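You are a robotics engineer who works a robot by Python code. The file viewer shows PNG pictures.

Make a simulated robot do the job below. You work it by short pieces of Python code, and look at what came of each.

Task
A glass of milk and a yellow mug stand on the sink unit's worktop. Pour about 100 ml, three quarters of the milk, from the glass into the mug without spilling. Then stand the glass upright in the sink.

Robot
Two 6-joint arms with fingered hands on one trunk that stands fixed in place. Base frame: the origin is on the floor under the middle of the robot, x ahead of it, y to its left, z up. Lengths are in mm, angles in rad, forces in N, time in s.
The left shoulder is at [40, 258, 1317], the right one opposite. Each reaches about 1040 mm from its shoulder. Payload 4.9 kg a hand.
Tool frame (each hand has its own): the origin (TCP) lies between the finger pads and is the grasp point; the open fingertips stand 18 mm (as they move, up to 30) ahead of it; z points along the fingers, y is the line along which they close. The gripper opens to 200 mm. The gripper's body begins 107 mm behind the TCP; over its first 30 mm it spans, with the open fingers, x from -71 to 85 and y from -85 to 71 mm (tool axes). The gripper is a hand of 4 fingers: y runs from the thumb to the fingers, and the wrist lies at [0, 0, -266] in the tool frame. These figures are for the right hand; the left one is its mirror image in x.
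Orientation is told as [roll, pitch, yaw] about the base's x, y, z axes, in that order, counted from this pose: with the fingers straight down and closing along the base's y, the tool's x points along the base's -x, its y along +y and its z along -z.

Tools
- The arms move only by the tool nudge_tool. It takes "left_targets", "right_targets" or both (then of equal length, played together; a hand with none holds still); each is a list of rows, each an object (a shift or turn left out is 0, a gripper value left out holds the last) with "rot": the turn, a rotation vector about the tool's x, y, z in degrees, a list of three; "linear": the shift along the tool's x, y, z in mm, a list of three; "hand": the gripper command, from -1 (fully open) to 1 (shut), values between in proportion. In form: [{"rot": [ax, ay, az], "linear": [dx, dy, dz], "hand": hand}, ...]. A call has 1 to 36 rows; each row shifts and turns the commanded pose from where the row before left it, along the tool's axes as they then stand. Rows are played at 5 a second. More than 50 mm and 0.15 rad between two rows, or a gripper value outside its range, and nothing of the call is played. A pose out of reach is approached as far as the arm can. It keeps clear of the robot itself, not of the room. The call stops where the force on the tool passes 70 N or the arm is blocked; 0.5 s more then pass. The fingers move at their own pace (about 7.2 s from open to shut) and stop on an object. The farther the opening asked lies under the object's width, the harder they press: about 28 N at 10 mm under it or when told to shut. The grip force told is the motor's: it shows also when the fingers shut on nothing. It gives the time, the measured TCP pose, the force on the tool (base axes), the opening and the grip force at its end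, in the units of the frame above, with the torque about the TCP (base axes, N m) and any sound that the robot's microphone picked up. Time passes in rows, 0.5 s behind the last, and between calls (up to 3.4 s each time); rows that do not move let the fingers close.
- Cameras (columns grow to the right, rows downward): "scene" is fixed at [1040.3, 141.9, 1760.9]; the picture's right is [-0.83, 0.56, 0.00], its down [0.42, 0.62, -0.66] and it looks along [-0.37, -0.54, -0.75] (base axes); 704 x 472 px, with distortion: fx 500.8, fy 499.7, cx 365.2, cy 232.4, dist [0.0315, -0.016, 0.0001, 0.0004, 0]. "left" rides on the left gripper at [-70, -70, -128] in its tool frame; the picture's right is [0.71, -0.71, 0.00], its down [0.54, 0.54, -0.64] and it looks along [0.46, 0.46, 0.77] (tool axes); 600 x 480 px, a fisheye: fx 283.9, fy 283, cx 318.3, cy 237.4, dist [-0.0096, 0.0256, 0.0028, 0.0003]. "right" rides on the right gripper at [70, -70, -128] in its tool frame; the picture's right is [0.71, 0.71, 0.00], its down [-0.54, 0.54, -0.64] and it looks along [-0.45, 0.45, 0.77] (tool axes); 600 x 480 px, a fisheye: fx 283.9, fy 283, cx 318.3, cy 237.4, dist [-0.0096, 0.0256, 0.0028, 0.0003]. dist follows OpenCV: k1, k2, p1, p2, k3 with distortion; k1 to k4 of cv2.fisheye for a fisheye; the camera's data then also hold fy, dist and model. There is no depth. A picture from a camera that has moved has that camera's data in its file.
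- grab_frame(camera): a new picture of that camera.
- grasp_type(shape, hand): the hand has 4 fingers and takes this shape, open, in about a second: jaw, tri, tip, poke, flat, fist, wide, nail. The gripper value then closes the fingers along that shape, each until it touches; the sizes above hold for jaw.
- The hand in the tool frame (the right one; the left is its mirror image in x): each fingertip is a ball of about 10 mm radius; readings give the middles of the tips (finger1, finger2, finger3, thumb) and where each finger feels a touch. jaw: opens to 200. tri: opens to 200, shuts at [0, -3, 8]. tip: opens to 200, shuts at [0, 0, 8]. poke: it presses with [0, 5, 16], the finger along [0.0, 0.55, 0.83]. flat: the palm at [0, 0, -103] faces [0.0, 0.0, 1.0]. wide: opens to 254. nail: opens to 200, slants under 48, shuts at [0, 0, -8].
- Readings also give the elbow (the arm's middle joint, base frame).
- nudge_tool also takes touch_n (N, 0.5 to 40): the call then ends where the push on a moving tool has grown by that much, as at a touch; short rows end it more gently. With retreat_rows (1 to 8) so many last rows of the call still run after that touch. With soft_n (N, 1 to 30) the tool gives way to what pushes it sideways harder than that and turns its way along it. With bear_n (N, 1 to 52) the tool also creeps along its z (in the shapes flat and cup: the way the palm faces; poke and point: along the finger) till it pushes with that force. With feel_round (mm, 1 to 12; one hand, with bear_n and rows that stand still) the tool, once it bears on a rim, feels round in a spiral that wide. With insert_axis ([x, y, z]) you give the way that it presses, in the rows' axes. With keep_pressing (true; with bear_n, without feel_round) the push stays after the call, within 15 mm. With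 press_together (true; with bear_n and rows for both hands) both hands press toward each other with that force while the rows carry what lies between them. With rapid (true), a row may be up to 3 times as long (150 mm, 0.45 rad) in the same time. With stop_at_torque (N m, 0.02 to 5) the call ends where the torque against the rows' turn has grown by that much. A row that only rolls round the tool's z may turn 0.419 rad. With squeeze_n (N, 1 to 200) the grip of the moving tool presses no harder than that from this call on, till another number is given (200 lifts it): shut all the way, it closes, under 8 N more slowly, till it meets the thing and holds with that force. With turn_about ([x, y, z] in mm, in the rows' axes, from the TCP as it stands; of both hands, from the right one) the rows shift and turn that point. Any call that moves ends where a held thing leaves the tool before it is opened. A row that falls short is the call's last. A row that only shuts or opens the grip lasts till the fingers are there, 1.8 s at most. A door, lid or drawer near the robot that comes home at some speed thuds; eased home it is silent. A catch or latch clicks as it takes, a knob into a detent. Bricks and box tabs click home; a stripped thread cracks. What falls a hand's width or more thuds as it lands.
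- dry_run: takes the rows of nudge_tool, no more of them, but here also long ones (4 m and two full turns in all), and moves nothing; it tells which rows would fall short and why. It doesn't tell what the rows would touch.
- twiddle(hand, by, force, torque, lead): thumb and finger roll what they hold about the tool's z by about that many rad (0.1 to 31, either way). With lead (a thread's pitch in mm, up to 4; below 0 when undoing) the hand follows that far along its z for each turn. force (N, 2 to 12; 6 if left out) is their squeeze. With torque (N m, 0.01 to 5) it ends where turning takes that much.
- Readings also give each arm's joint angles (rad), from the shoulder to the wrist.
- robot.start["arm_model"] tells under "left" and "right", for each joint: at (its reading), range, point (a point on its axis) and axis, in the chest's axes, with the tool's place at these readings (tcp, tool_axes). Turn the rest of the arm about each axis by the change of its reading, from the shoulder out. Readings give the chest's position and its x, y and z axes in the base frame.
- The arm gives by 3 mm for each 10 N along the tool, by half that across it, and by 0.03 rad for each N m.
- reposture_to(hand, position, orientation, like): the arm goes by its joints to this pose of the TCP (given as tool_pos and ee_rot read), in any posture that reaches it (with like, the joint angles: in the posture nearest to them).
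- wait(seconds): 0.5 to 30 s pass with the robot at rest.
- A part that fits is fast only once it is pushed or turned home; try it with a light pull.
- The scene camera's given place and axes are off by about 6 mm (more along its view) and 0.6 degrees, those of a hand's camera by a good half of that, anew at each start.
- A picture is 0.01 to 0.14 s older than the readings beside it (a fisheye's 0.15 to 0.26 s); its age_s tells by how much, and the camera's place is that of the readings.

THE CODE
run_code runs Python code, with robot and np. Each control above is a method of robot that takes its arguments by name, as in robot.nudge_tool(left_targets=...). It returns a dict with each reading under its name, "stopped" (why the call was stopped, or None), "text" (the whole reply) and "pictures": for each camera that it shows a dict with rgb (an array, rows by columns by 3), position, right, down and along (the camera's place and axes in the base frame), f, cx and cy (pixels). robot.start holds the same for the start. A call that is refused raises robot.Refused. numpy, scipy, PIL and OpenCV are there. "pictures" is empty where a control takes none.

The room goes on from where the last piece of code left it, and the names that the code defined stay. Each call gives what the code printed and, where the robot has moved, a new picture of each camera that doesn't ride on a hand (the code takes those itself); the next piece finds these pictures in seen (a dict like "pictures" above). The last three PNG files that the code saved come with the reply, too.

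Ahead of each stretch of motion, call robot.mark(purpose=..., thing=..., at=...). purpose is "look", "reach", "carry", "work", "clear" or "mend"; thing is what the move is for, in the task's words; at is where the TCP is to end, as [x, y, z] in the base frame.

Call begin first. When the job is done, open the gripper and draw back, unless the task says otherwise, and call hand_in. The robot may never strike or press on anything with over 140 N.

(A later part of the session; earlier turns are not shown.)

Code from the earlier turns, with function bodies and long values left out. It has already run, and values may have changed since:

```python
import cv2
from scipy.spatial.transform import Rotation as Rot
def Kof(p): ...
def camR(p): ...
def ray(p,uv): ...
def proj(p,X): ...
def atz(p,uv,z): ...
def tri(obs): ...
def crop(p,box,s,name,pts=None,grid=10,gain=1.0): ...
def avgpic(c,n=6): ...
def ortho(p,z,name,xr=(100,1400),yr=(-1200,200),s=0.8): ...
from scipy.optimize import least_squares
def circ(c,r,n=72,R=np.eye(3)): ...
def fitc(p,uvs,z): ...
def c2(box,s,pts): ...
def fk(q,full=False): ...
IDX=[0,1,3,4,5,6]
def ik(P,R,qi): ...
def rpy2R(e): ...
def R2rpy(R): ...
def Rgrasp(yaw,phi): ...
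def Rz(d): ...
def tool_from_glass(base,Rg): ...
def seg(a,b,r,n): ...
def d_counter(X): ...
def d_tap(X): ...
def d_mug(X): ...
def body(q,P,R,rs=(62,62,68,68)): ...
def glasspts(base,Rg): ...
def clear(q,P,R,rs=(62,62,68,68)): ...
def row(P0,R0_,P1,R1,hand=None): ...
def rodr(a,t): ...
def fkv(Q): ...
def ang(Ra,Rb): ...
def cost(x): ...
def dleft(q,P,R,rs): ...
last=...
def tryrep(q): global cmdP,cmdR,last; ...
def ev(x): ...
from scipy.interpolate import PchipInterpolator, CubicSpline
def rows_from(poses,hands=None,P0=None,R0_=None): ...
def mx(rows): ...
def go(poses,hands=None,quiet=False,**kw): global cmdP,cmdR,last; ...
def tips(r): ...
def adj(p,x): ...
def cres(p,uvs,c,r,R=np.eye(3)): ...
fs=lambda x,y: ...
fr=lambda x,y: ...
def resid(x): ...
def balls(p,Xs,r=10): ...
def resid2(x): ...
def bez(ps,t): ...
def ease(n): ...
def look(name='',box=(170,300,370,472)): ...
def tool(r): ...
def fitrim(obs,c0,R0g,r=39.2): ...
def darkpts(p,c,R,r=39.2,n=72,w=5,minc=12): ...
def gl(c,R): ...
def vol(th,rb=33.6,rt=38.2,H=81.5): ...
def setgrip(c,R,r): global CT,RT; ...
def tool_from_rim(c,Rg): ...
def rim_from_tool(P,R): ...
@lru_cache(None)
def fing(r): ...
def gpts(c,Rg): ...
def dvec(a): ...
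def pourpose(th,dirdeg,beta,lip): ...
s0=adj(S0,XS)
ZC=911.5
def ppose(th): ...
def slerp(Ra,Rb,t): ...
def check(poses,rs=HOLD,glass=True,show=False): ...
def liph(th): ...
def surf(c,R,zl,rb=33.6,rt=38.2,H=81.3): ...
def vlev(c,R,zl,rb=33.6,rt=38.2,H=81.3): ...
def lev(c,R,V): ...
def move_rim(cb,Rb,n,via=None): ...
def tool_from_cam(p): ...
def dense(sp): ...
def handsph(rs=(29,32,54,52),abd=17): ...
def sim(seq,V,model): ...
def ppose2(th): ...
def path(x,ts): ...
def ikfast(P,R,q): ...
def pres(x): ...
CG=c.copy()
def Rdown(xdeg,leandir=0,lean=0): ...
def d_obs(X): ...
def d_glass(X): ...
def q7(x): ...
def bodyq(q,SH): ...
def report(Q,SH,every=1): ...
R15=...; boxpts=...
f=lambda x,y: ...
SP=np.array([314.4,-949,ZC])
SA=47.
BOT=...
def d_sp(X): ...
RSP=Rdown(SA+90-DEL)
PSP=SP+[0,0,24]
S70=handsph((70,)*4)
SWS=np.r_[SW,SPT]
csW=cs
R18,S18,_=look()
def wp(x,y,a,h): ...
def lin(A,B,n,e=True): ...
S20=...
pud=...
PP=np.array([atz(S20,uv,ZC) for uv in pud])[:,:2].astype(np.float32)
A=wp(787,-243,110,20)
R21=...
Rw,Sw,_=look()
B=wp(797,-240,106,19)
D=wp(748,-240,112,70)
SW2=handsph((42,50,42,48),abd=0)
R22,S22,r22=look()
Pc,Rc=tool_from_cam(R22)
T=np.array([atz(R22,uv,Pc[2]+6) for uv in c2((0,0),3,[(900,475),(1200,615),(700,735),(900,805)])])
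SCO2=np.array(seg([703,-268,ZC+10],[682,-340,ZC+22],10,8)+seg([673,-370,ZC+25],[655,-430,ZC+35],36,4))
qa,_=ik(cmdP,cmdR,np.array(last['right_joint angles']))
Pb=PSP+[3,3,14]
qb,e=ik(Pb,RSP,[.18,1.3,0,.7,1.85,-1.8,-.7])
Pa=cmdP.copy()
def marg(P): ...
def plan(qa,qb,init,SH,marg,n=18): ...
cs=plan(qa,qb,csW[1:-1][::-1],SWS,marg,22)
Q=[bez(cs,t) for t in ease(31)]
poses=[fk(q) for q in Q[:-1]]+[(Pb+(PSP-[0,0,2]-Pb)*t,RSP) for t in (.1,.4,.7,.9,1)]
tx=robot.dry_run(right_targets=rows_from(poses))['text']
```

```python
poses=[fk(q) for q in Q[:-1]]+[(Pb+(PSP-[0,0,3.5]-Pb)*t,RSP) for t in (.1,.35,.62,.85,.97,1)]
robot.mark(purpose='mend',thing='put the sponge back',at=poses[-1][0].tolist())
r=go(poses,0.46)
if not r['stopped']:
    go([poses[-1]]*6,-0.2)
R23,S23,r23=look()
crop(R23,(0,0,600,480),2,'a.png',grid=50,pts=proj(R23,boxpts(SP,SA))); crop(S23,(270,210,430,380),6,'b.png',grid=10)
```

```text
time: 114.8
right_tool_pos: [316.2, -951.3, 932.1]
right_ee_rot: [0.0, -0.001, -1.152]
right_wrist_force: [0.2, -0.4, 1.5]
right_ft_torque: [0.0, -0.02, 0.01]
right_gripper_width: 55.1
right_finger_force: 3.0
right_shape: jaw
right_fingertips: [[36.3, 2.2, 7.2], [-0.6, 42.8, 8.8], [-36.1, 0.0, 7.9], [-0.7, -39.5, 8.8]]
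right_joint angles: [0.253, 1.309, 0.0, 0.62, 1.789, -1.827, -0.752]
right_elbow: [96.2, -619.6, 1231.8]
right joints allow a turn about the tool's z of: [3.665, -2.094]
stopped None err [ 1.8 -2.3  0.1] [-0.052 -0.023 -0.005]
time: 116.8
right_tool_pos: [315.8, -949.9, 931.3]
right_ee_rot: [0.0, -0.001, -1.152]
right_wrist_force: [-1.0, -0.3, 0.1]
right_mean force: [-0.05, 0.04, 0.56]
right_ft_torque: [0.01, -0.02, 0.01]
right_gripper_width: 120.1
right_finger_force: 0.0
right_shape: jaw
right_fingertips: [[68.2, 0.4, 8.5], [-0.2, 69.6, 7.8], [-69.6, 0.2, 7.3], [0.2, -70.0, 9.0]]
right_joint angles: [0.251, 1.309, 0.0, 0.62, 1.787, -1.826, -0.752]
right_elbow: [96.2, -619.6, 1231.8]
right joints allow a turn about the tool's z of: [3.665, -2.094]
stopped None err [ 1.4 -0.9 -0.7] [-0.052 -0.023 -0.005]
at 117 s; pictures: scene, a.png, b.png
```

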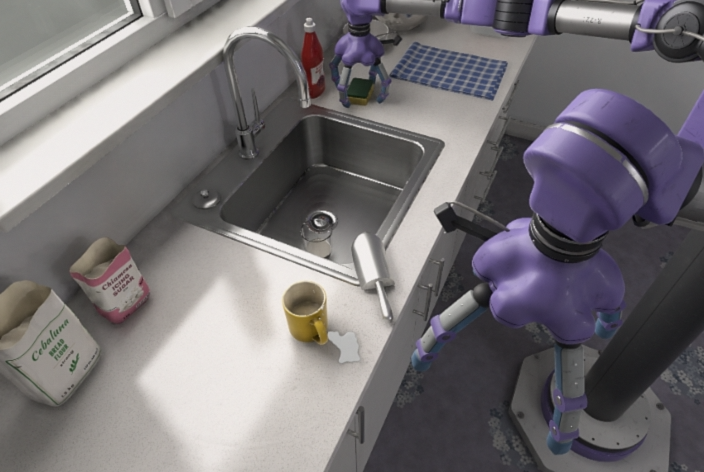

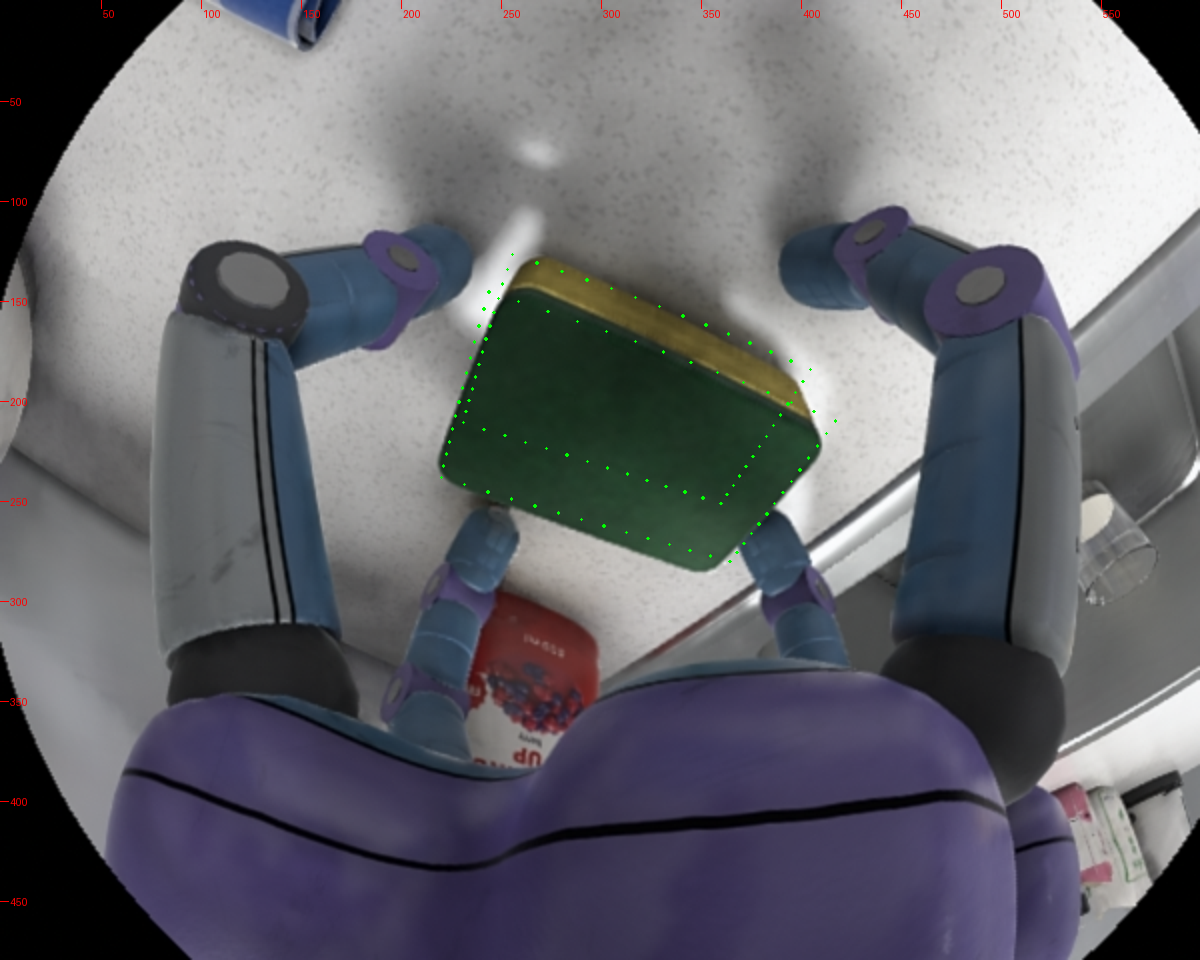

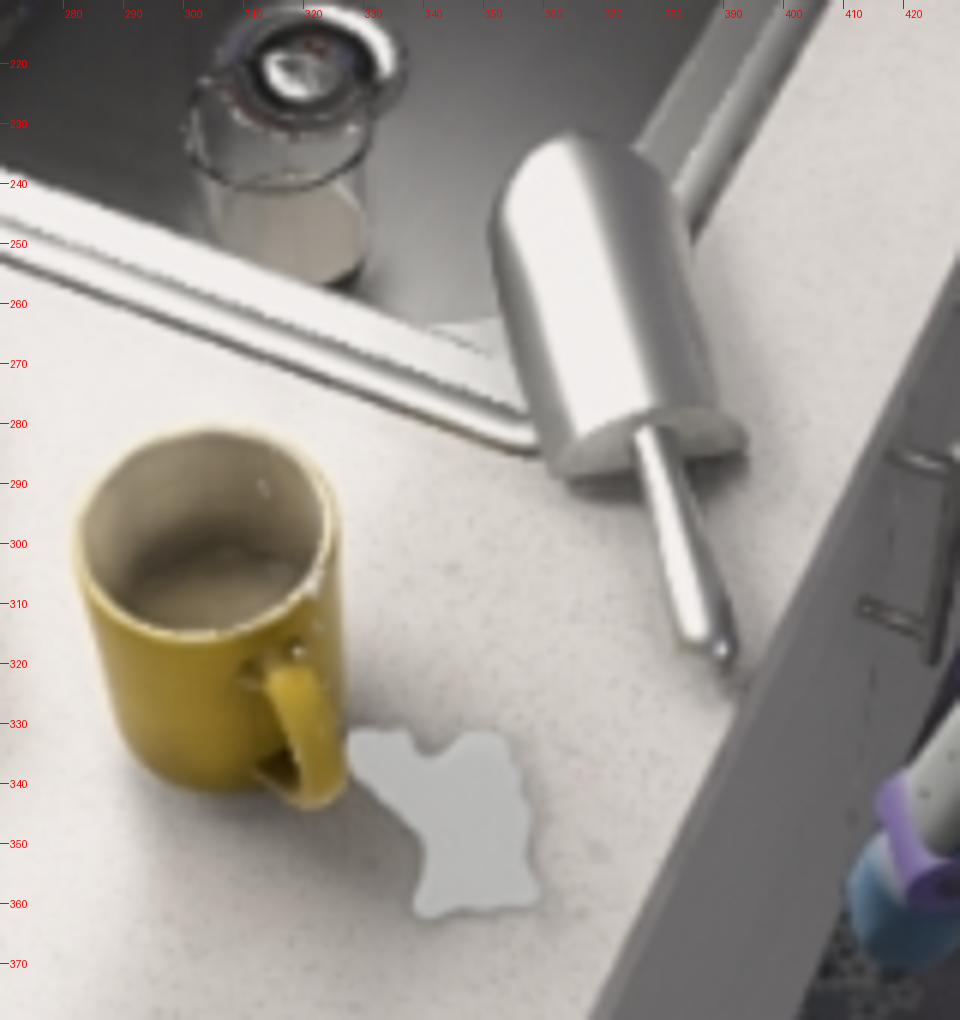

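```python
fz=lambda x,y:c2((270,210),6,[(x,y)])[0]
E,e=tri([(S23,fz(710,640)),(R22,(330,109)),(R21,(388,83)),(R18,(343,58))]); print('end',E,e)
Bs,e=tri([(S23,fz(658,440)),(R22,(277,1))]); print('base',Bs,e)
print('corner',tri([(S23,fz(562,477)),(R22,(233,28))]),'other corner',atz(S23,fz(747,442),ZC+8))
for h in (20,30,40): print(h,atz(S23,fz(580,133),ZC+h))
print('orig: back corners',atz(R15,(123.5,104.5),ZC+27),atz(R15,(208.5,92),ZC+27),'tip',atz(s0,f(1037,530),ZC+3))
d=darkpts(S23,CG,np.eye(3),w=3,minc=5); crop(S23,(280,200,350,270),10,'a.png',pts=proj(S23,gl(CG,np.eye(3))))
SD=np.degrees(np.arctan2(*(Bs-E)[[1,0]]))%360; print(SD)
OBS=np.r_[BOT,SCO2]
Pa=PSP+[0,3,12]; qa,e=ik(Pa,RSP,np.array(last['right_joint angles']))
Pb=np.array([625,-385,1030.]); Rb=Rdown(80,190,8); qb,e2=ik(Pb,Rb,[.5,.2,0,1.8,1,-2.4,1]); print(qa,qb,e,e2)
def marg(P):
    da=np.linalg.norm(P-Pa)
    return [(d_counter,min(40,10+.4*da),1),(d_tap,50,1.5),(d_obs,min(35,14+.2*da),2),(d_sp,min(15,6+.1*da),3)]
init=[ik(np.array(p,float),Rdown(a,ld,ln),qa*(1-t)+qb*t)[0] for p,a,ld,ln,t in [([310,-935,1040],114,-10,14,.1),([470,-700,1010],112,0,0,.4),([530,-520,1020],95,0,0,.75)]]
cs=plan(qa,qb,init,S70,marg,22); Q=[bez(cs,t) for t in ease(30)]; m=report(Q,S70,2); print([round((d_sp(bodyq(q,S70)[2])-bodyq(q,S70)[3]).min()) for q in Q[:12]])
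poses=[(cmdP+(Pa-cmdP)*t,RSP) for t in (.15,.5,.9)]+[fk(q) for q in Q]; tx=robot.dry_run(right_targets=rows_from(poses))['text']; print(tx,mx(rows_from(poses)))
```

```text
end [ 705.735 -268.333  923.242] [1.5, 1.8, 0.4, 0.5]
base [ 675.911 -340.613  927.4  ] [0.8, 0.8]
corner (array([ 707.223, -353.025,  915.996]), [0.8, 0.8]) other corner [ 648.267 -327.877  919.5  ]
20 [ 620.975 -469.091  931.5  ]
30 [ 626.003 -461.736  941.5  ]
40 [ 631.031 -454.381  951.5  ]
orig: back corners [ 201.936 -892.563  938.5  ] [ 263.378 -858.306  938.5  ] tip [ 161.46  -771.299  914.5  ]
247.57770575963096
[ 0.115  1.378  0.     0.692  1.925 -1.809 -0.712] [ 0.573  0.425  0.     1.701  1.803 -2.862  1.563] 4.42117123957468e-06 23.410743819653447
[ 315. -946.  949.] [ 0.13  1.38  0.    0.69  1.92 -1.82 -0.7 ] [16, 274, 373, 16, 662]
[ 319. -942.  960.] [ 0.21  1.36  0.    0.68  1.89 -1.9  -0.61] [25, 267, 374, 18, 659]
[ 329. -926.  972.] [ 0.33  1.32  0.    0.67  1.86 -2.03 -0.45] [34, 250, 365, 21, 646]
[ 348. -898.  980.] [ 0.42  1.28  0.    0.71  1.87 -2.19 -0.25] [39, 220, 340, 30, 617]
[ 374. -862.  983.] [ 0.44  1.24  0.    0.8   1.93 -2.31 -0.06] [40, 180, 302, 52, 573]
[ 405. -818.  982.] [ 0.38  1.23  0.    0.95  2.   -2.34  0.12] [39, 134, 256, 88, 521]
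[ 439. -766.  980.] [ 0.26  1.25  0.    1.15  2.05 -2.24  0.28] [46, 87, 208, 142, 462]
[ 476. -704.  982.] [ 0.14  1.3   0.    1.36  2.04 -2.02  0.43] [70, 51, 169, 207, 399]
[ 518. -642.  990.] [ 0.06  1.35  0.    1.56  1.97 -1.76  0.57] [75, 58, 158, 151, 333]
[ 558. -587. 1009.] [ 0.04  1.36  0.    1.71  1.85 -1.56  0.73] [64, 82, 172, 91, 268]
[ 587. -547. 1030.] [ 0.1   1.29  0.    1.79  1.73 -1.53  0.9 ] [71, 90, 178, 66, 221]
[ 601. -518. 1036.] [ 0.21  1.12  0.    1.81  1.67 -1.72  1.1 ] [77, 113, 180, 57, 192]
[ 605. -479. 1024.] [ 0.36  0.87  0.    1.79  1.68 -2.09  1.29] [72, 148, 176, 43, 170]
[ 612. -431. 1016.] [ 0.48  0.61  0.    1.74  1.74 -2.52  1.45] [69, 186, 186, 36, 142]
[ 626. -396. 1018.] [ 0.56  0.45  0.    1.71  1.79 -2.82  1.55] [72, 214, 203, 31, 107]
min counter,tap,glass,obs,mug [ 16  48 158  16 102]
[6, 6, 8, 12, 19, 22, 20, 19, 25, 41, 64, 90]
every row is in reach
right fingertips at the last pose, as now bent (base frame): [[641.0, -324.0, 1016.0], [698.0, -404.0, 1024.0], [619.0, -460.0, 1005.0], [563.0, -379.0, 997.0]] (np.float64(38.0), np.float64(0.091))
at 117 s; pictures: scene, a.png
```

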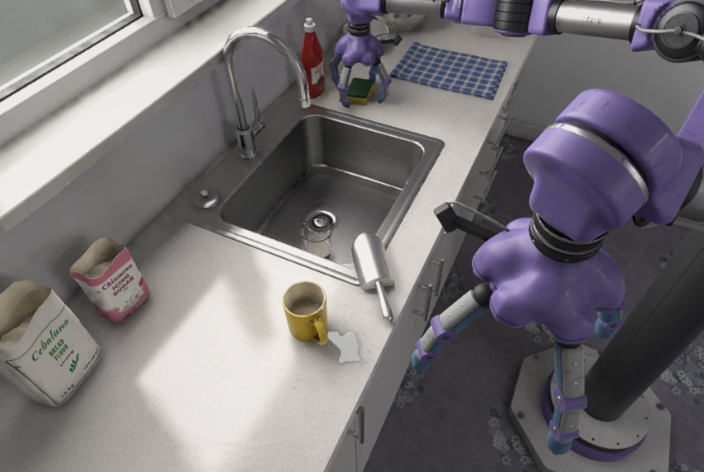

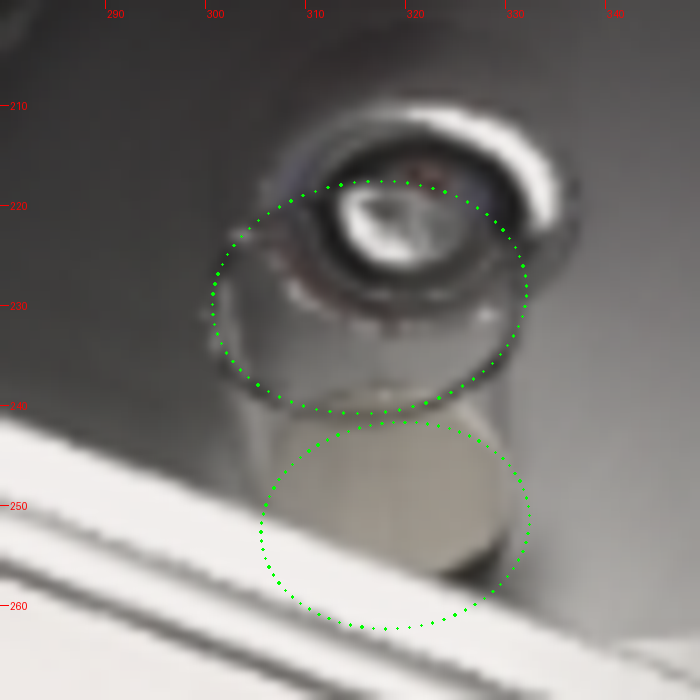

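```python
def fp(p,e,lam):
    R=Rdown(e-180,e,lam); return np.array(p,float)-R[:,2]*8,R
PH=E+(Bs-E)/np.linalg.norm(Bs-E)*27; print(PH)
KEY=[(PH+[0,0,70],SD,0),(PH+[0,0,40],SD,-2),(PH,SD,-4),((704,-286,975),240,6),((708,-296,1040),222,22),((695,-322,1108),210,38),((625,-362,1085),210,36),((565,-398,1020),210,26),((545,-410,965),210,16),((540,-413,938),210,9)]
q=np.array([.8,.1,0,1.3,1,-2.5,1.3])
for k in KEY:
    q,e=ik(*fp(*k),q); print(k,q,round(e,1),dleft(q,*fp(*k),(146,20,146,20)))
for P,a,ld,ln in [((660,-340,1010),75,190,10),((670,-325,1010),72,190,8),((680,-310,1000),70,190,6)]: print(ik(np.array(P,float),Rdown(a,ld,ln),q))
```

```text
[ 695.451 -293.256  924.676]
(array([ 695.451, -293.256,  994.676]), np.float64(247.57770575963096), 0) [ 0.84   0.067  0.     1.244  1.35  -2.862  1.664] 16.3 114
(array([ 695.451, -293.256,  964.676]), np.float64(247.57770575963096), -2) [ 0.809  0.049  0.     1.242  1.298 -2.862  1.653] 1.4 105
(array([ 695.451, -293.256,  924.676]), np.float64(247.57770575963096), -4) [ 0.774  0.031  0.     1.197  1.062 -2.654  1.46 ] 0.0 101
((704, -286, 975), 240, 6) [ 0.796  0.101  0.     1.288  1.387 -2.76   1.742] 0.0 121
((708, -296, 1040), 222, 22) [ 0.724  0.253  0.     1.528  1.544 -2.548  1.989] 0.0 110
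((695, -322, 1108), 210, 38) [ 0.59   0.489  0.     1.801  1.554 -2.139  2.049] 0.0 156
((625, -362, 1085), 210, 36) [ 0.369  0.824  0.     1.965  1.704 -1.901  2.041] 0.0 198
((565, -398, 1020), 210, 26) [ 0.172  1.021  0.     2.01   1.757 -1.816  2.027] 0.0 259
((545, -410, 965), 210, 16) [ 0.197  0.83   0.     1.95   1.74  -2.161  2.125] 0.0 273
((540, -413, 938), 210, 9) [ 0.254  0.672  0.     1.882  1.758 -2.463  2.241] 0.0 276
(array([ 0.641,  0.234,  0.   ,  1.604,  1.572, -2.862,  1.588]), np.float64(4.7531149473612935))
(array([ 0.683,  0.18 ,  0.   ,  1.536,  1.506, -2.862,  1.622]), np.float64(9.669883914594225))
(array([ 0.719,  0.128,  0.   ,  1.458,  1.439, -2.862,  1.642]), np.float64(7.127712111374863))
at 117 s; pictures: none, as the robot has not moved
```

```python
Pb=np.array([680,-318,1000.]); Rb=Rdown(70,183,15); qb,e2=ik(Pb,Rb,[.7,.1,0,1.5,1.3,-2.4,1.5]); print(qb,e2)
init=[ik(np.array(p,float),Rdown(a,ld,ln),qa*(1-t)+qb*t)[0] for p,a,ld,ln,t in [([310,-935,1040],114,-10,14,.1),([470,-700,1010],112,0,0,.4),([560,-480,1020],95,190,10,.75)]]
cs=plan(qa,qb,init,S70,marg,22); Q=[bez(cs,t) for t in ease(32)]; m=report(Q,S70,3); ds=[round((d_sp(bodyq(q,S70)[2])-bodyq(q,S70)[3]).min()) for q in Q[:12]]; print(ds)
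poses=[(cmdP+(Pa-cmdP)*t,RSP) for t in (.15,.5,.9)]+[fk(q) for q in Q]; tx=robot.dry_run(right_targets=rows_from(poses))['text']; print(tx,mx(rows_from(poses)))
if tx.startswith('every row') and m[1]>40 and m[3]>12 and min(ds)>4:
    robot.mark(purpose='mend',thing='scoop, to put it back',at=(PH+[0,0,8]).tolist())
    r=go(poses,[-.2]*20+[-.7]*15)
    if not r['stopped']:
        last=robot.grasp_type(shape='tip',hand='right'); print(last['right_fingertips'])
    R24,S24,r24=look(); pts=np.linspace(E,Bs,12)
    crop(R24,(0,0,600,480),2,'a.png',grid=50,pts=proj(R24,pts)); crop(S24,(270,190,450,380),5,'b.png',grid=10)
```

```text
[ 0.617  0.164  0.     1.623  1.254 -2.609  1.438] 5.02029849852503e-07
[ 315. -944.  949.] [ 0.13  1.37  0.    0.69  1.92 -1.83 -0.7 ] [16, 273, 372, 16, 660]
[ 320. -924.  972.] [ 0.31  1.33  0.    0.7   1.85 -2.07 -0.57] [34, 249, 361, 21, 640]
[ 325. -895. 1006.] [ 0.49  1.29  0.    0.69  1.92 -2.4  -0.32] [61, 222, 357, 39, 620]
[ 340. -855. 1028.] [ 0.51  1.3   0.    0.68  2.25 -2.59 -0.04] [74, 194, 343, 67, 593]
[ 391. -793. 1071.] [ 0.43  1.35  0.    0.76  2.67 -2.61  0.25] [106, 131, 322, 110, 531]
[ 459. -689. 1132.] [ 0.42  1.35  0.    1.04  2.88 -2.55  0.52] [189, 50, 306, 204, 426]
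[ 518. -569. 1180.] [ 0.57  1.23  0.    1.45  2.67 -2.53  0.78] [229, 65, 317, 235, 330]
[ 591. -492. 1257.] [ 0.77  0.98  0.    1.82  2.17 -2.56  1.  ] [220, 144, 397, 259, 323]
[ 650. -447. 1304.] [ 0.86  0.65  0.    1.94  1.65 -2.61  1.2 ] [177, 207, 428, 263, 308]
[ 695. -391. 1177.] [ 0.76  0.35  0.    1.81  1.35 -2.62  1.35] [137, 232, 348, 146, 178]
[ 684. -324. 1014.] [ 0.63  0.18  0.    1.64  1.26 -2.61  1.43] [63, 293, 244, 13, 44]
min counter,tap,glass,obs,mug [ 16  50 240   0  43]
[5, 5, 10, 20, 25, 31, 36, 41, 45, 50, 63, 86]
every row is in reach
right fingertips at the last pose, as now bent (base frame): [[704.0, -254.0, 999.0], [746.0, -343.0, 1009.0], [659.0, -384.0, 985.0], [618.0, -295.0, 975.0]] (np.float64(69.7), np.float64(0.179))
at 117 s; pictures: scene
```

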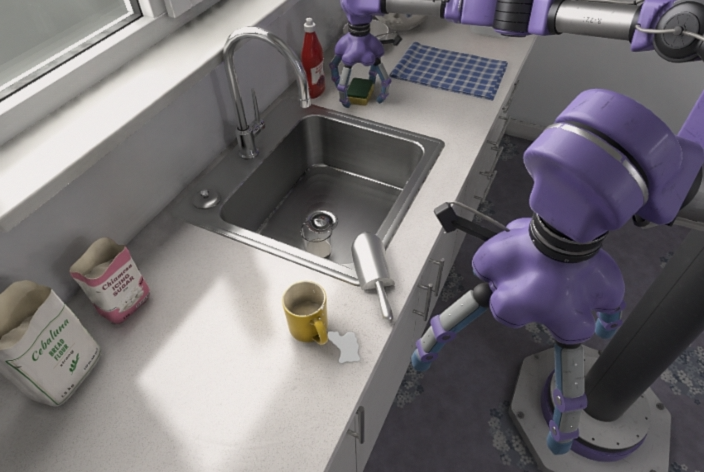

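```python
SCO2=np.array(seg(E,Bs,10,8)+seg([666,-368,ZC+3],[640,-432,ZC+6],35,5)); OBS=np.r_[BOT,SCO2]
def keypath(q_start,keys,n):
    W=[q_start]
    for P,R in keys:
        q,e=ik(np.array(P,float),R,np.minimum(W[-1],[9,1.3,9,9,9,9,9])); W.append(q)
        if e>.5: print('key short',P,e)
    W=np.array(W); F=[fk(q) for q in W]
    s=np.r_[0,np.cumsum([(np.linalg.norm(b[0]-a[0])+150*ang(a[1],b[1]))**.7 for a,b in zip(F[:-1],F[1:])])]
    return list(CubicSpline(s/s[-1],W,bc_type='natural')(ease(n)))
Pa=PSP+[1,0,12]; qa,e=ik(Pa,RSP,np.array(last['right_joint angles']))
Pb=np.array([678,-322,1005.])
keys=[((320,-941,980),Rdown(113,-5,5)),((360,-880,1000),Rdown(112,0,10)),((440,-760,998),Rdown(110,0,5)),((490,-600,995),Rdown(104,0,0)),((575,-450,1000),Rdown(88,190,8)),(Pb,Rb)]
Q=keypath(qa,keys,32); m=report(Q,S70,3); ds=[round((d_sp(bodyq(q,S70)[2])-bodyq(q,S70)[3]).min()) for q in Q[:12]]; print(ds,np.max(Q,0),np.min(Q,0))
poses=[(cmdP+(Pa-cmdP)*t,RSP) for t in (.15,.5,.85)]+[fk(q) for q in Q]; tx=robot.dry_run(right_targets=rows_from(poses))['text']; print(tx,mx(rows_from(poses)))
if tx.startswith('every row') and m[1]>40 and m[3]>12 and min(ds)>4 and np.max(Q,0)[1]<1.41:
    robot.mark(purpose='mend',thing='scoop, to put it back',at=(PH+[0,0,8]).tolist())
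    r=go(poses,[-.2]*20+[-.7]*15)
    if not r['stopped']:
        last=robot.grasp_type(shape='tip',hand='right'); print(last['right_fingertips'])
    R24,S24,r24=look(); pts=np.linspace(E,Bs,12)
    crop(R24,(0,0,600,480),2,'a.png',grid=50,pts=proj(R24,pts)); crop(S24,(270,190,450,380),5,'b.png',grid=10)
```

```text
[ 315. -949.  949.] [ 0.21  1.35  0.    0.66  1.85 -1.85 -0.72] [16, 276, 375, 14, 663]
[ 316. -947.  967.] [ 0.36  1.32  0.    0.64  1.75 -1.98 -0.65] [31, 268, 378, 14, 660]
[ 333. -922.  994.] [ 0.46  1.28  0.    0.72  1.73 -2.2  -0.44] [53, 228, 360, 17, 630]
[ 378. -853.  999.] [ 0.32  1.29  0.    0.99  1.92 -2.31 -0.11] [60, 146, 292, 67, 547]
[ 438. -764.  998.] [ 0.21  1.3   0.    1.26  2.01 -2.22  0.14] [71, 76, 214, 158, 445]
[ 480. -652.  998.] [ 0.17  1.26  0.    1.56  2.02 -2.19  0.46] [69, 79, 167, 184, 339]
[ 507. -544.  992.] [ 0.26  1.03  0.    1.74  2.01 -2.41  0.92] [58, 116, 168, 92, 257]
[ 566. -460.  999.] [ 0.42  0.69  0.    1.77  1.92 -2.71  1.32] [57, 163, 175, 41, 172]
[ 624. -395. 1004.] [ 0.53  0.43  0.    1.72  1.69 -2.76  1.47] [58, 219, 194, 40, 104]
[ 660. -348. 1004.] [ 0.59  0.26  0.    1.67  1.44 -2.69  1.47] [56, 268, 221, 28, 64]
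[ 677. -324. 1005.] [ 0.62  0.18  0.    1.63  1.3  -2.64  1.46] [56, 294, 239, 29, 47]
min counter,tap,glass,obs,mug [ 16  62 163  12  46]
[8, 9, 12, 17, 26, 36, 43, 44, 43, 54, 68, 91] [ 0.62   1.347  0.     1.775  2.021 -1.85   1.475] [ 0.169  0.176  0.     0.636  1.289 -2.766 -0.715]
every row is in reach
right fingertips at the last pose, as now bent (base frame): [[702.0, -258.0, 1004.0], [744.0, -347.0, 1013.0], [657.0, -389.0, 989.0], [616.0, -299.0, 980.0]] (np.float64(40.4), np.float64(0.069))
at 117 s; pictures: scene
```

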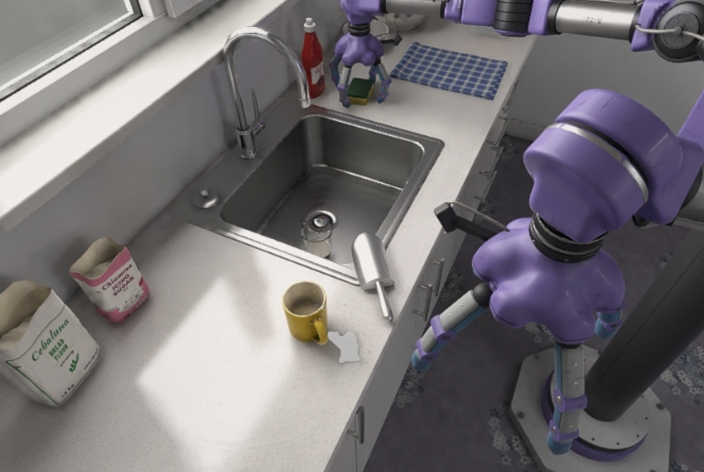

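```python
Pa=PSP+[-1,1,12]; qa,e=ik(Pa,RSP,np.array(last['right_joint angles']))
Pb=np.array([666,-322,1008.]); Rb=Rdown(70,183,17)
keys=[((313,-938,978),Rdown(113,-5,5)),((355,-872,1000),Rdown(112,0,10)),((440,-760,998),Rdown(110,0,5)),((495,-600,995),Rdown(104,0,0)),((580,-450,1000),Rdown(88,190,13)),(Pb,Rb)]
Q=keypath(qa,keys,32); m=report(Q,S70,4); ds=[round((d_sp(bodyq(q,S70)[2])-bodyq(q,S70)[3]).min()) for q in Q[:12]]; print(ds,np.max(Q,0),np.min(Q,0))
m2=report(Q[-1:],handsph((110,)*4))
poses=[(cmdP+(Pa-cmdP)*t,RSP) for t in (.15,.5,.85)]+[fk(q) for q in Q]; tx=robot.dry_run(right_targets=rows_from(poses))['text']; print(tx,mx(rows_from(poses)))
if tx.startswith('every row') and m[1]>40 and m[3]>12 and min(ds)>4 and np.max(Q,0)[1]<1.41 and m2.min()>15:
    robot.mark(purpose='mend',thing='scoop, to put it back',at=(PH+[0,0,8]).tolist())
    r=go(poses,[-.2]*24+[-.6]*11)
    if not r['stopped']:
        last=robot.grasp_type(shape='tip',hand='right'); print(last['right_fingertips'])
    R24,S24,r24=look(); pts=np.linspace(E,Bs,12)
    crop(R24,(0,0,600,480),2,'a.png',grid=50,pts=proj(R24,pts)); crop(S24,(270,190,450,380),5,'b.png',grid=10)
```

```text
[ 313. -948.  949.] [ 0.15  1.37  0.    0.68  1.9  -1.83 -0.71] [15, 277, 375, 16, 664]
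[ 312. -940.  975.] [ 0.28  1.35  0.    0.69  1.83 -2.01 -0.59] [37, 264, 378, 19, 657]
[ 354. -874. 1000.] [ 0.23  1.35  0.    0.95  1.95 -2.23 -0.21] [56, 177, 318, 52, 578]
[ 437. -765.  998.] [ 0.21  1.3   0.    1.26  2.01 -2.22  0.13] [71, 77, 214, 157, 446]
[ 491. -616.  996.] [ 0.22  1.17  0.    1.62  2.01 -2.29  0.62] [63, 83, 161, 152, 308]
[ 550. -488.  997.] [ 0.32  0.86  0.    1.81  1.85 -2.4   1.05] [53, 142, 169, 54, 199]
[ 619. -403. 1002.] [ 0.46  0.51  0.    1.79  1.58 -2.51  1.3 ] [51, 213, 188, 41, 114]
[ 658. -340. 1005.] [ 0.55  0.26  0.    1.73  1.36 -2.6   1.44] [54, 276, 227, 29, 67]
min counter,tap,glass,obs,mug [ 15  61 161  16  59]
[8, 9, 11, 16, 23, 32, 37, 40, 41, 52, 70, 91] [ 0.575  1.367  0.     1.818  2.021 -1.828  1.472] [ 0.15   0.194  0.     0.676  1.305 -2.625 -0.714]
[ 666. -322. 1008.] [ 0.57  0.19  0.    1.71  1.3  -2.62  1.47] [60, 293, 213, 26, 31]
min counter,tap,glass,obs,mug [ 60 293 213  26  31]
every row is in reach
right fingertips at the last pose, as now bent (base frame): [[690.0, -258.0, 1008.0], [731.0, -346.0, 1019.0], [645.0, -388.0, 992.0], [605.0, -298.0, 981.0]] (np.float64(40.5), np.float64(0.076))
time: 124.1
right_tool_pos: [665.2, -322.5, 1007.7]
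right_ee_rot: [0.275, 0.116, -1.899]
right_wrist_force: [-0.7, -0.6, 0.4]
right_ft_torque: [0.0, -0.04, -0.02]
right_gripper_width: 155.1
right_finger_force: 0.0
right_shape: jaw
right_fingertips: [[88.8, -0.3, 8.6], [-0.2, 89.0, 7.1], [-89.2, 0.1, 8.3], [0.5, -88.8, 7.9]]
right_joint angles: [0.569, 0.197, 0.0, 1.716, 1.311, -2.623, 1.47]
right_elbow: [267.4, -332.7, 1024.6]
right joints allow a turn about the tool's z of: [1.396, -4.363]
stopped None err [-0.8 -0.5 -0.3] [ 0.07  -0.064  0.284]
[[144.8, -0.6, -11.5], [0.3, 109.8, 7.7], [-141.6, 0.8, -10.0], [0.2, -108.9, 8.8]]
at 125 s; pictures: scene, a.png, b.png
```

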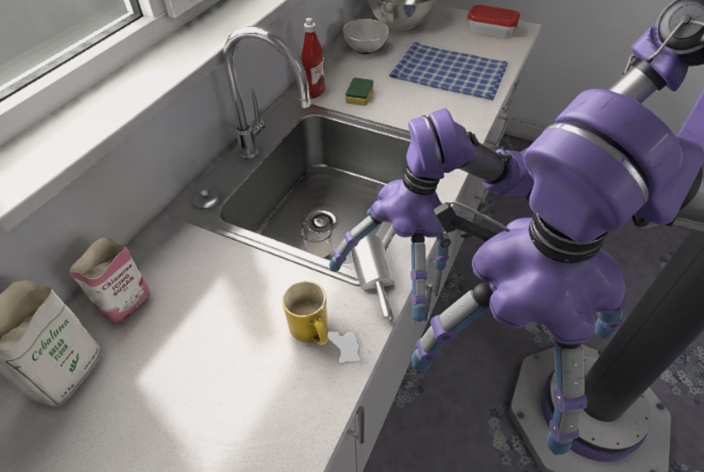

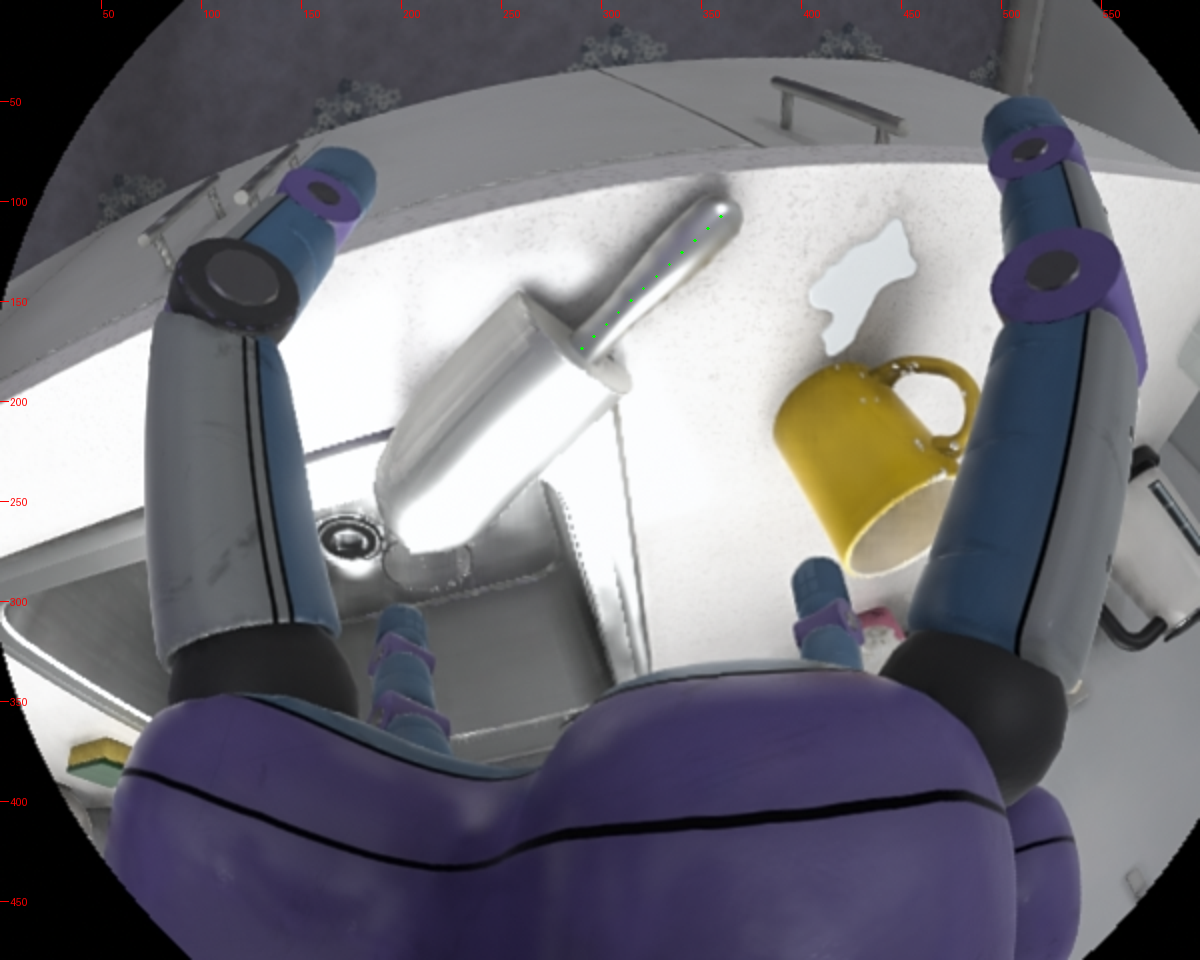

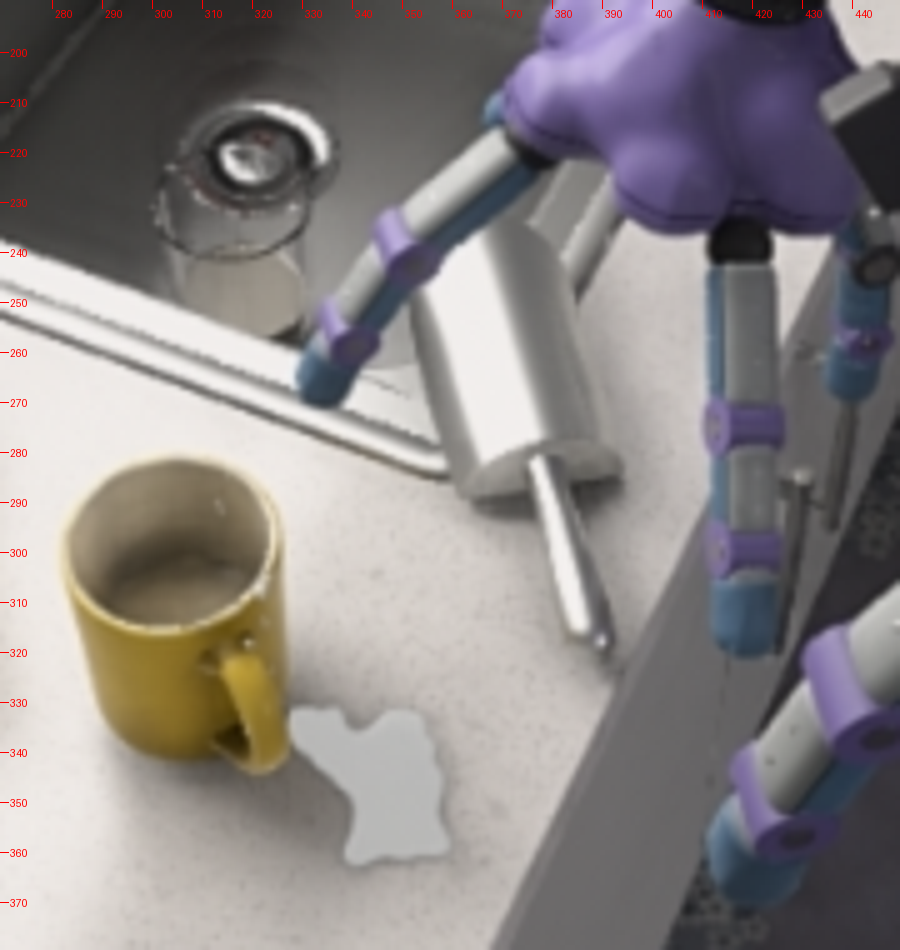

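```python
E,e=tri([(S23,fz(710,640)),(R22,(330,109)),(R21,(388,83)),(R18,(343,58)),(R24,(359,108))]); print('end',E,e)
Bs,e=tri([(S23,fz(658,440)),(R22,(277,1)),(R24,(291,173.5))]); print('base',Bs,e)
TP,e=tri([(S23,fz(585,134)),(R24,(205,275))]); print('tip',TP,e)
SD=np.degrees(np.arctan2(*(Bs-E)[[1,0]]))%360; PH=E+(Bs-E)/np.linalg.norm(Bs-E)*24; print(SD,PH,np.linalg.norm(TP-PH))
def fp(p,e,lam,side=0):
    R=Rot.from_rotvec(np.cross([0,0,1],dvec(e-90))*np.radians(side)).as_matrix()@Rdown(e-180,e,lam); return np.array(p,float)-R[:,2]*8,R
A=fp(PH,SD,-8,5); print('side finger',A[0]+A[1]@[-145,0,-11],ik(*A,np.array(last['right_joint angles'])))
poses=[(bez([cmdP,A[0]+[0,0,50],A[0]],t),slerp(cmdR,A[1],t)) for t in ease(26)]
tx=robot.dry_run(right_targets=rows_from(poses))['text']; print(tx, min((P+R@[-145,0,-11])[2] for P,R in poses))
if tx.startswith('every row') and (A[0]+A[1]@[-145,0,-11])[2]-11>TP[2]:
    robot.mark(purpose='mend',thing='scoop, to put it back',at=A[0].tolist())
    r=go(poses,0.6)
    R25,S25,r25=look()
    crop(R25,(150,80,450,320),4,'a.png',grid=50); crop(S25,(320,220,440,350),7,'b.png',grid=10); print(tips(r25)-PH)
```

```text
end [ 705.631 -268.434  922.943] [1.5, 1.8, 0.2, 0.4, 0.6]
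base [ 676.003 -340.431  927.556] [0.9, 0.8, 0.2]
tip [ 627.196 -456.758  947.002] [0.5, 0.5]
247.63186771015097 [ 696.513 -290.59   924.363] 181.46425472579912
side finger [ 639.733 -419.636  963.21 ] (array([ 0.732, -0.023,  0.   ,  1.262,  0.847, -2.573,  1.376]), np.float64(2.5606702345755505e-06))
every row is in reach
right fingertips at the last pose, as now bent (base frame): [[752.0, -156.0, 924.0], [798.0, -332.0, 934.0], [641.0, -418.0, 961.0], [596.0, -250.0, 913.0]] 963.2095752926047
time: 130.7
right_tool_pos: [695.7, -289.2, 932.3]
right_ee_rot: [0.093, -0.135, -1.97]
right_wrist_force: [-0.8, -0.1, 3.1]
right_ft_torque: [0.0, 0.09, -0.02]
right_gripper_width: 40.1
right_finger_force: 0.1
right_shape: tip
right_fingertips: [[146.7, -0.1, -14.0], [0.1, 29.9, 8.1], [-143.5, -0.3, -10.8], [0.3, -29.6, 8.0]]
right_touch: [-, -, -, [6.1, -30.6, 19.0]]
right_joint angles: [0.724, -0.021, 0.0, 1.274, 0.848, -2.569, 1.37]
right_elbow: [313.2, -251.9, 1059.3]
right joints allow a turn about the tool's z of: [1.571, -4.363]
stopped None err [-0.598  0.097  0.045] [ 0.108 -0.347  0.235]
[[  55.127  137.596    1.996]
 [  27.072  -11.039    2.684]
 [ -56.72  -127.788   37.879]
 [ -27.728   11.502   -2.72 ]]
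at 131 s; pictures: scene, a.png, b.png
```

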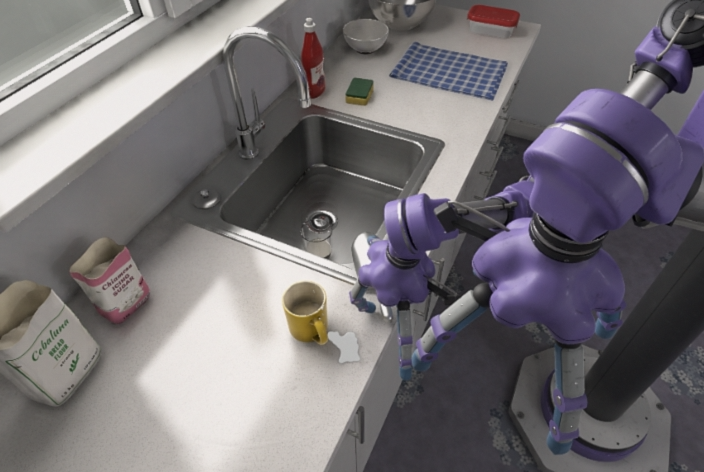

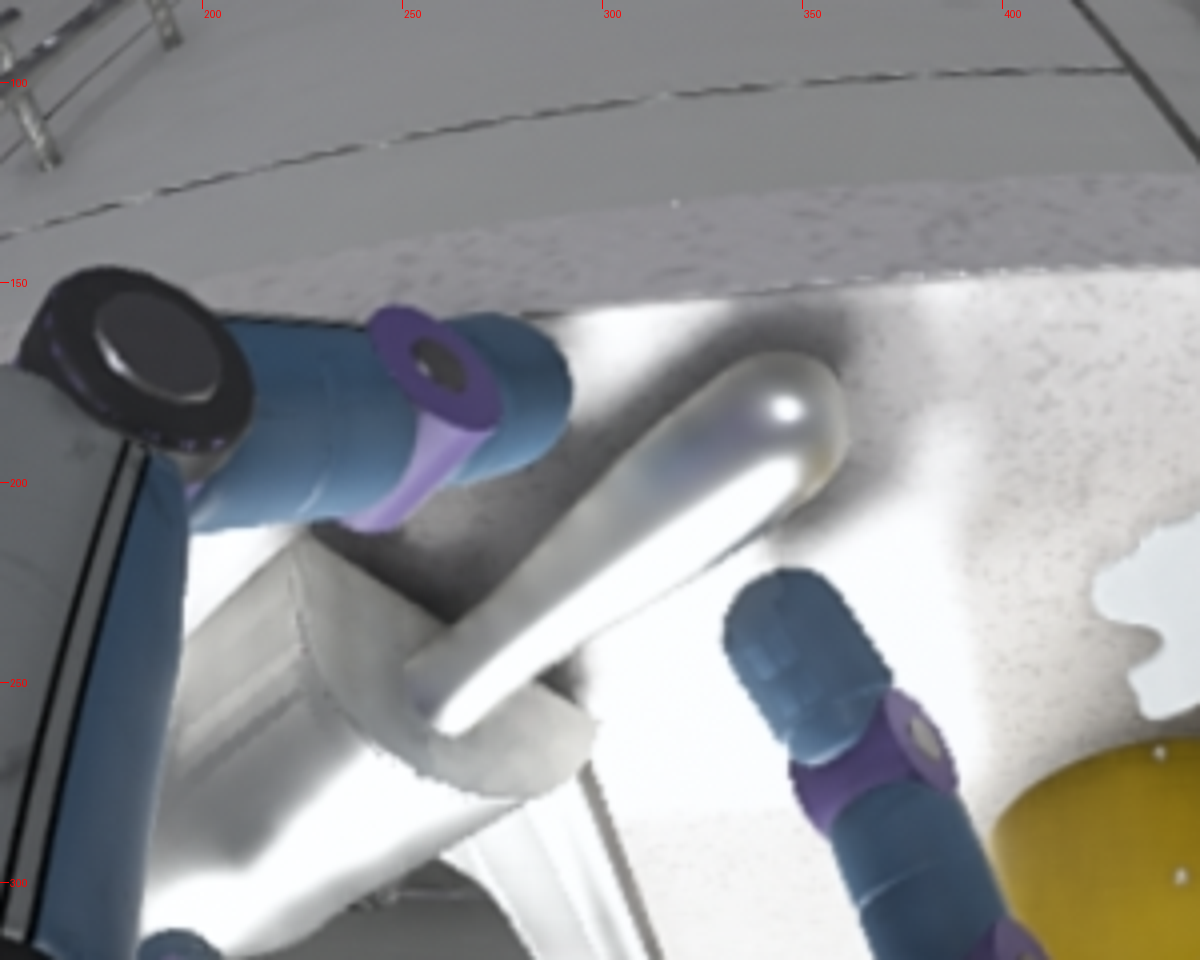

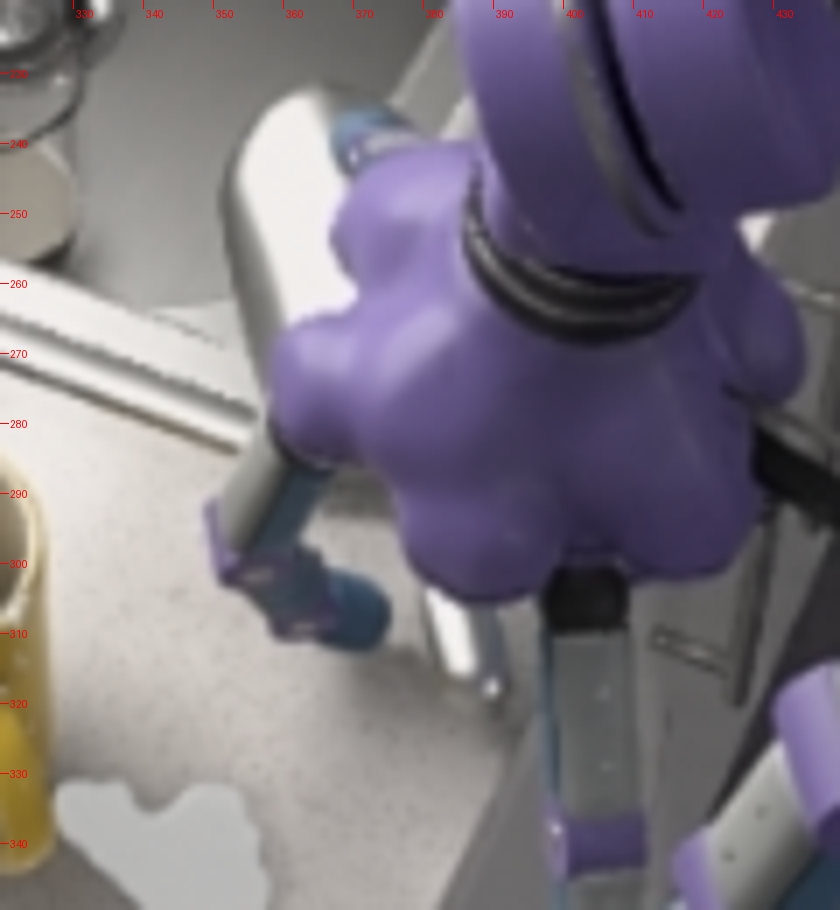

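```python
robot.mark(purpose='mend',thing='scoop, to turn it over',at=[704,-286,983])
r=go([(cmdP+[0,0,.4],cmdR)]*7,1.0,squeeze_n=7)
print(tips(r)-PH)
if 13<r['right_gripper_width']<24:
    B=fp((707,-280,975),240,8,5)
    poses=lin((cmdP,cmdR),B,10); tx=robot.dry_run(right_targets=rows_from(poses))['text']; print(tx)
    if tx.startswith('every row'): go(poses+[B]*2)
R26,S26,r26=look()
crop(R26,(100,80,450,350),4,'a.png',grid=50); crop(S26,(320,220,440,350),7,'b.png',grid=10)
```

```text
time: 133.3
right_tool_pos: [695.2, -289.9, 933.9]
right_ee_rot: [0.093, -0.145, -1.972]
right_wrist_force: [-0.1, -0.5, 2.8]
right_mean force: [-0.49, 0.14, 1.54]
right_ft_torque: [-0.3, 0.12, -0.07]
right_gripper_width: 16.2
right_finger_force: 7.2
right_shape: tip
right_fingertips: [[115.6, 0.2, 5.7], [-0.1, 17.9, 9.6], [-129.8, -0.1, -1.0], [0.2, -18.3, 9.1]]
right_touch: [-, [0.4, 10.3, 7.7], [-128.3, 0.8, 6.8], [0.6, -11.3, 8.2]]
right_joint angles: [0.726, -0.024, 0.0, 1.272, 0.84, -2.576, 1.374]
right_elbow: [315.0, -248.7, 1061.2]
right joints allow a turn about the tool's z of: [1.571, -4.363]
stopped None err [-1.098 -0.603  1.245] [-0.42  -0.122  0.122]
[[  43.709  104.956  -12.764]
 [  15.431   -7.76     1.738]
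 [ -51.593 -117.343   29.268]
 [ -17.839    6.226   -1.139]]
every row is in reach
right fingertips at the last pose, as now bent (base frame): [[762.0, -180.0, 993.0], [722.0, -289.0, 975.0], [642.0, -393.0, 965.0], [691.0, -271.0, 973.0]]
time: 135.8
right_tool_pos: [705.0, -282.4, 982.1]
right_ee_rot: [0.093, 0.141, -2.081]
right_wrist_force: [0.0, -1.3, -1.4]
right_mean force: [-0.18, 0.0, -0.79]
right_ft_torque: [0.01, 0.01, 0.01]
right_gripper_width: 16.0
right_finger_force: 7.0
right_shape: tip
right_fingertips: [[115.6, 0.2, 5.7], [-0.1, 17.9, 9.6], [-124.2, 0.8, 3.0], [0.2, -18.3, 9.1]]
right_touch: [-, [0.0, 10.9, 8.1], -, [1.0, -11.0, 8.4]]
right_joint angles: [0.726, 0.093, 0.0, 1.405, 1.246, -2.616, 1.618]
right_elbow: [311.4, -292.8, 1058.8]
right joints allow a turn about the tool's z of: [1.396, -4.538]
stopped None err [-0.845 -1.781 -0.792] [-0.04  -0.295  0.027]
at 136 s; pictures: scene, a.png, b.png
```

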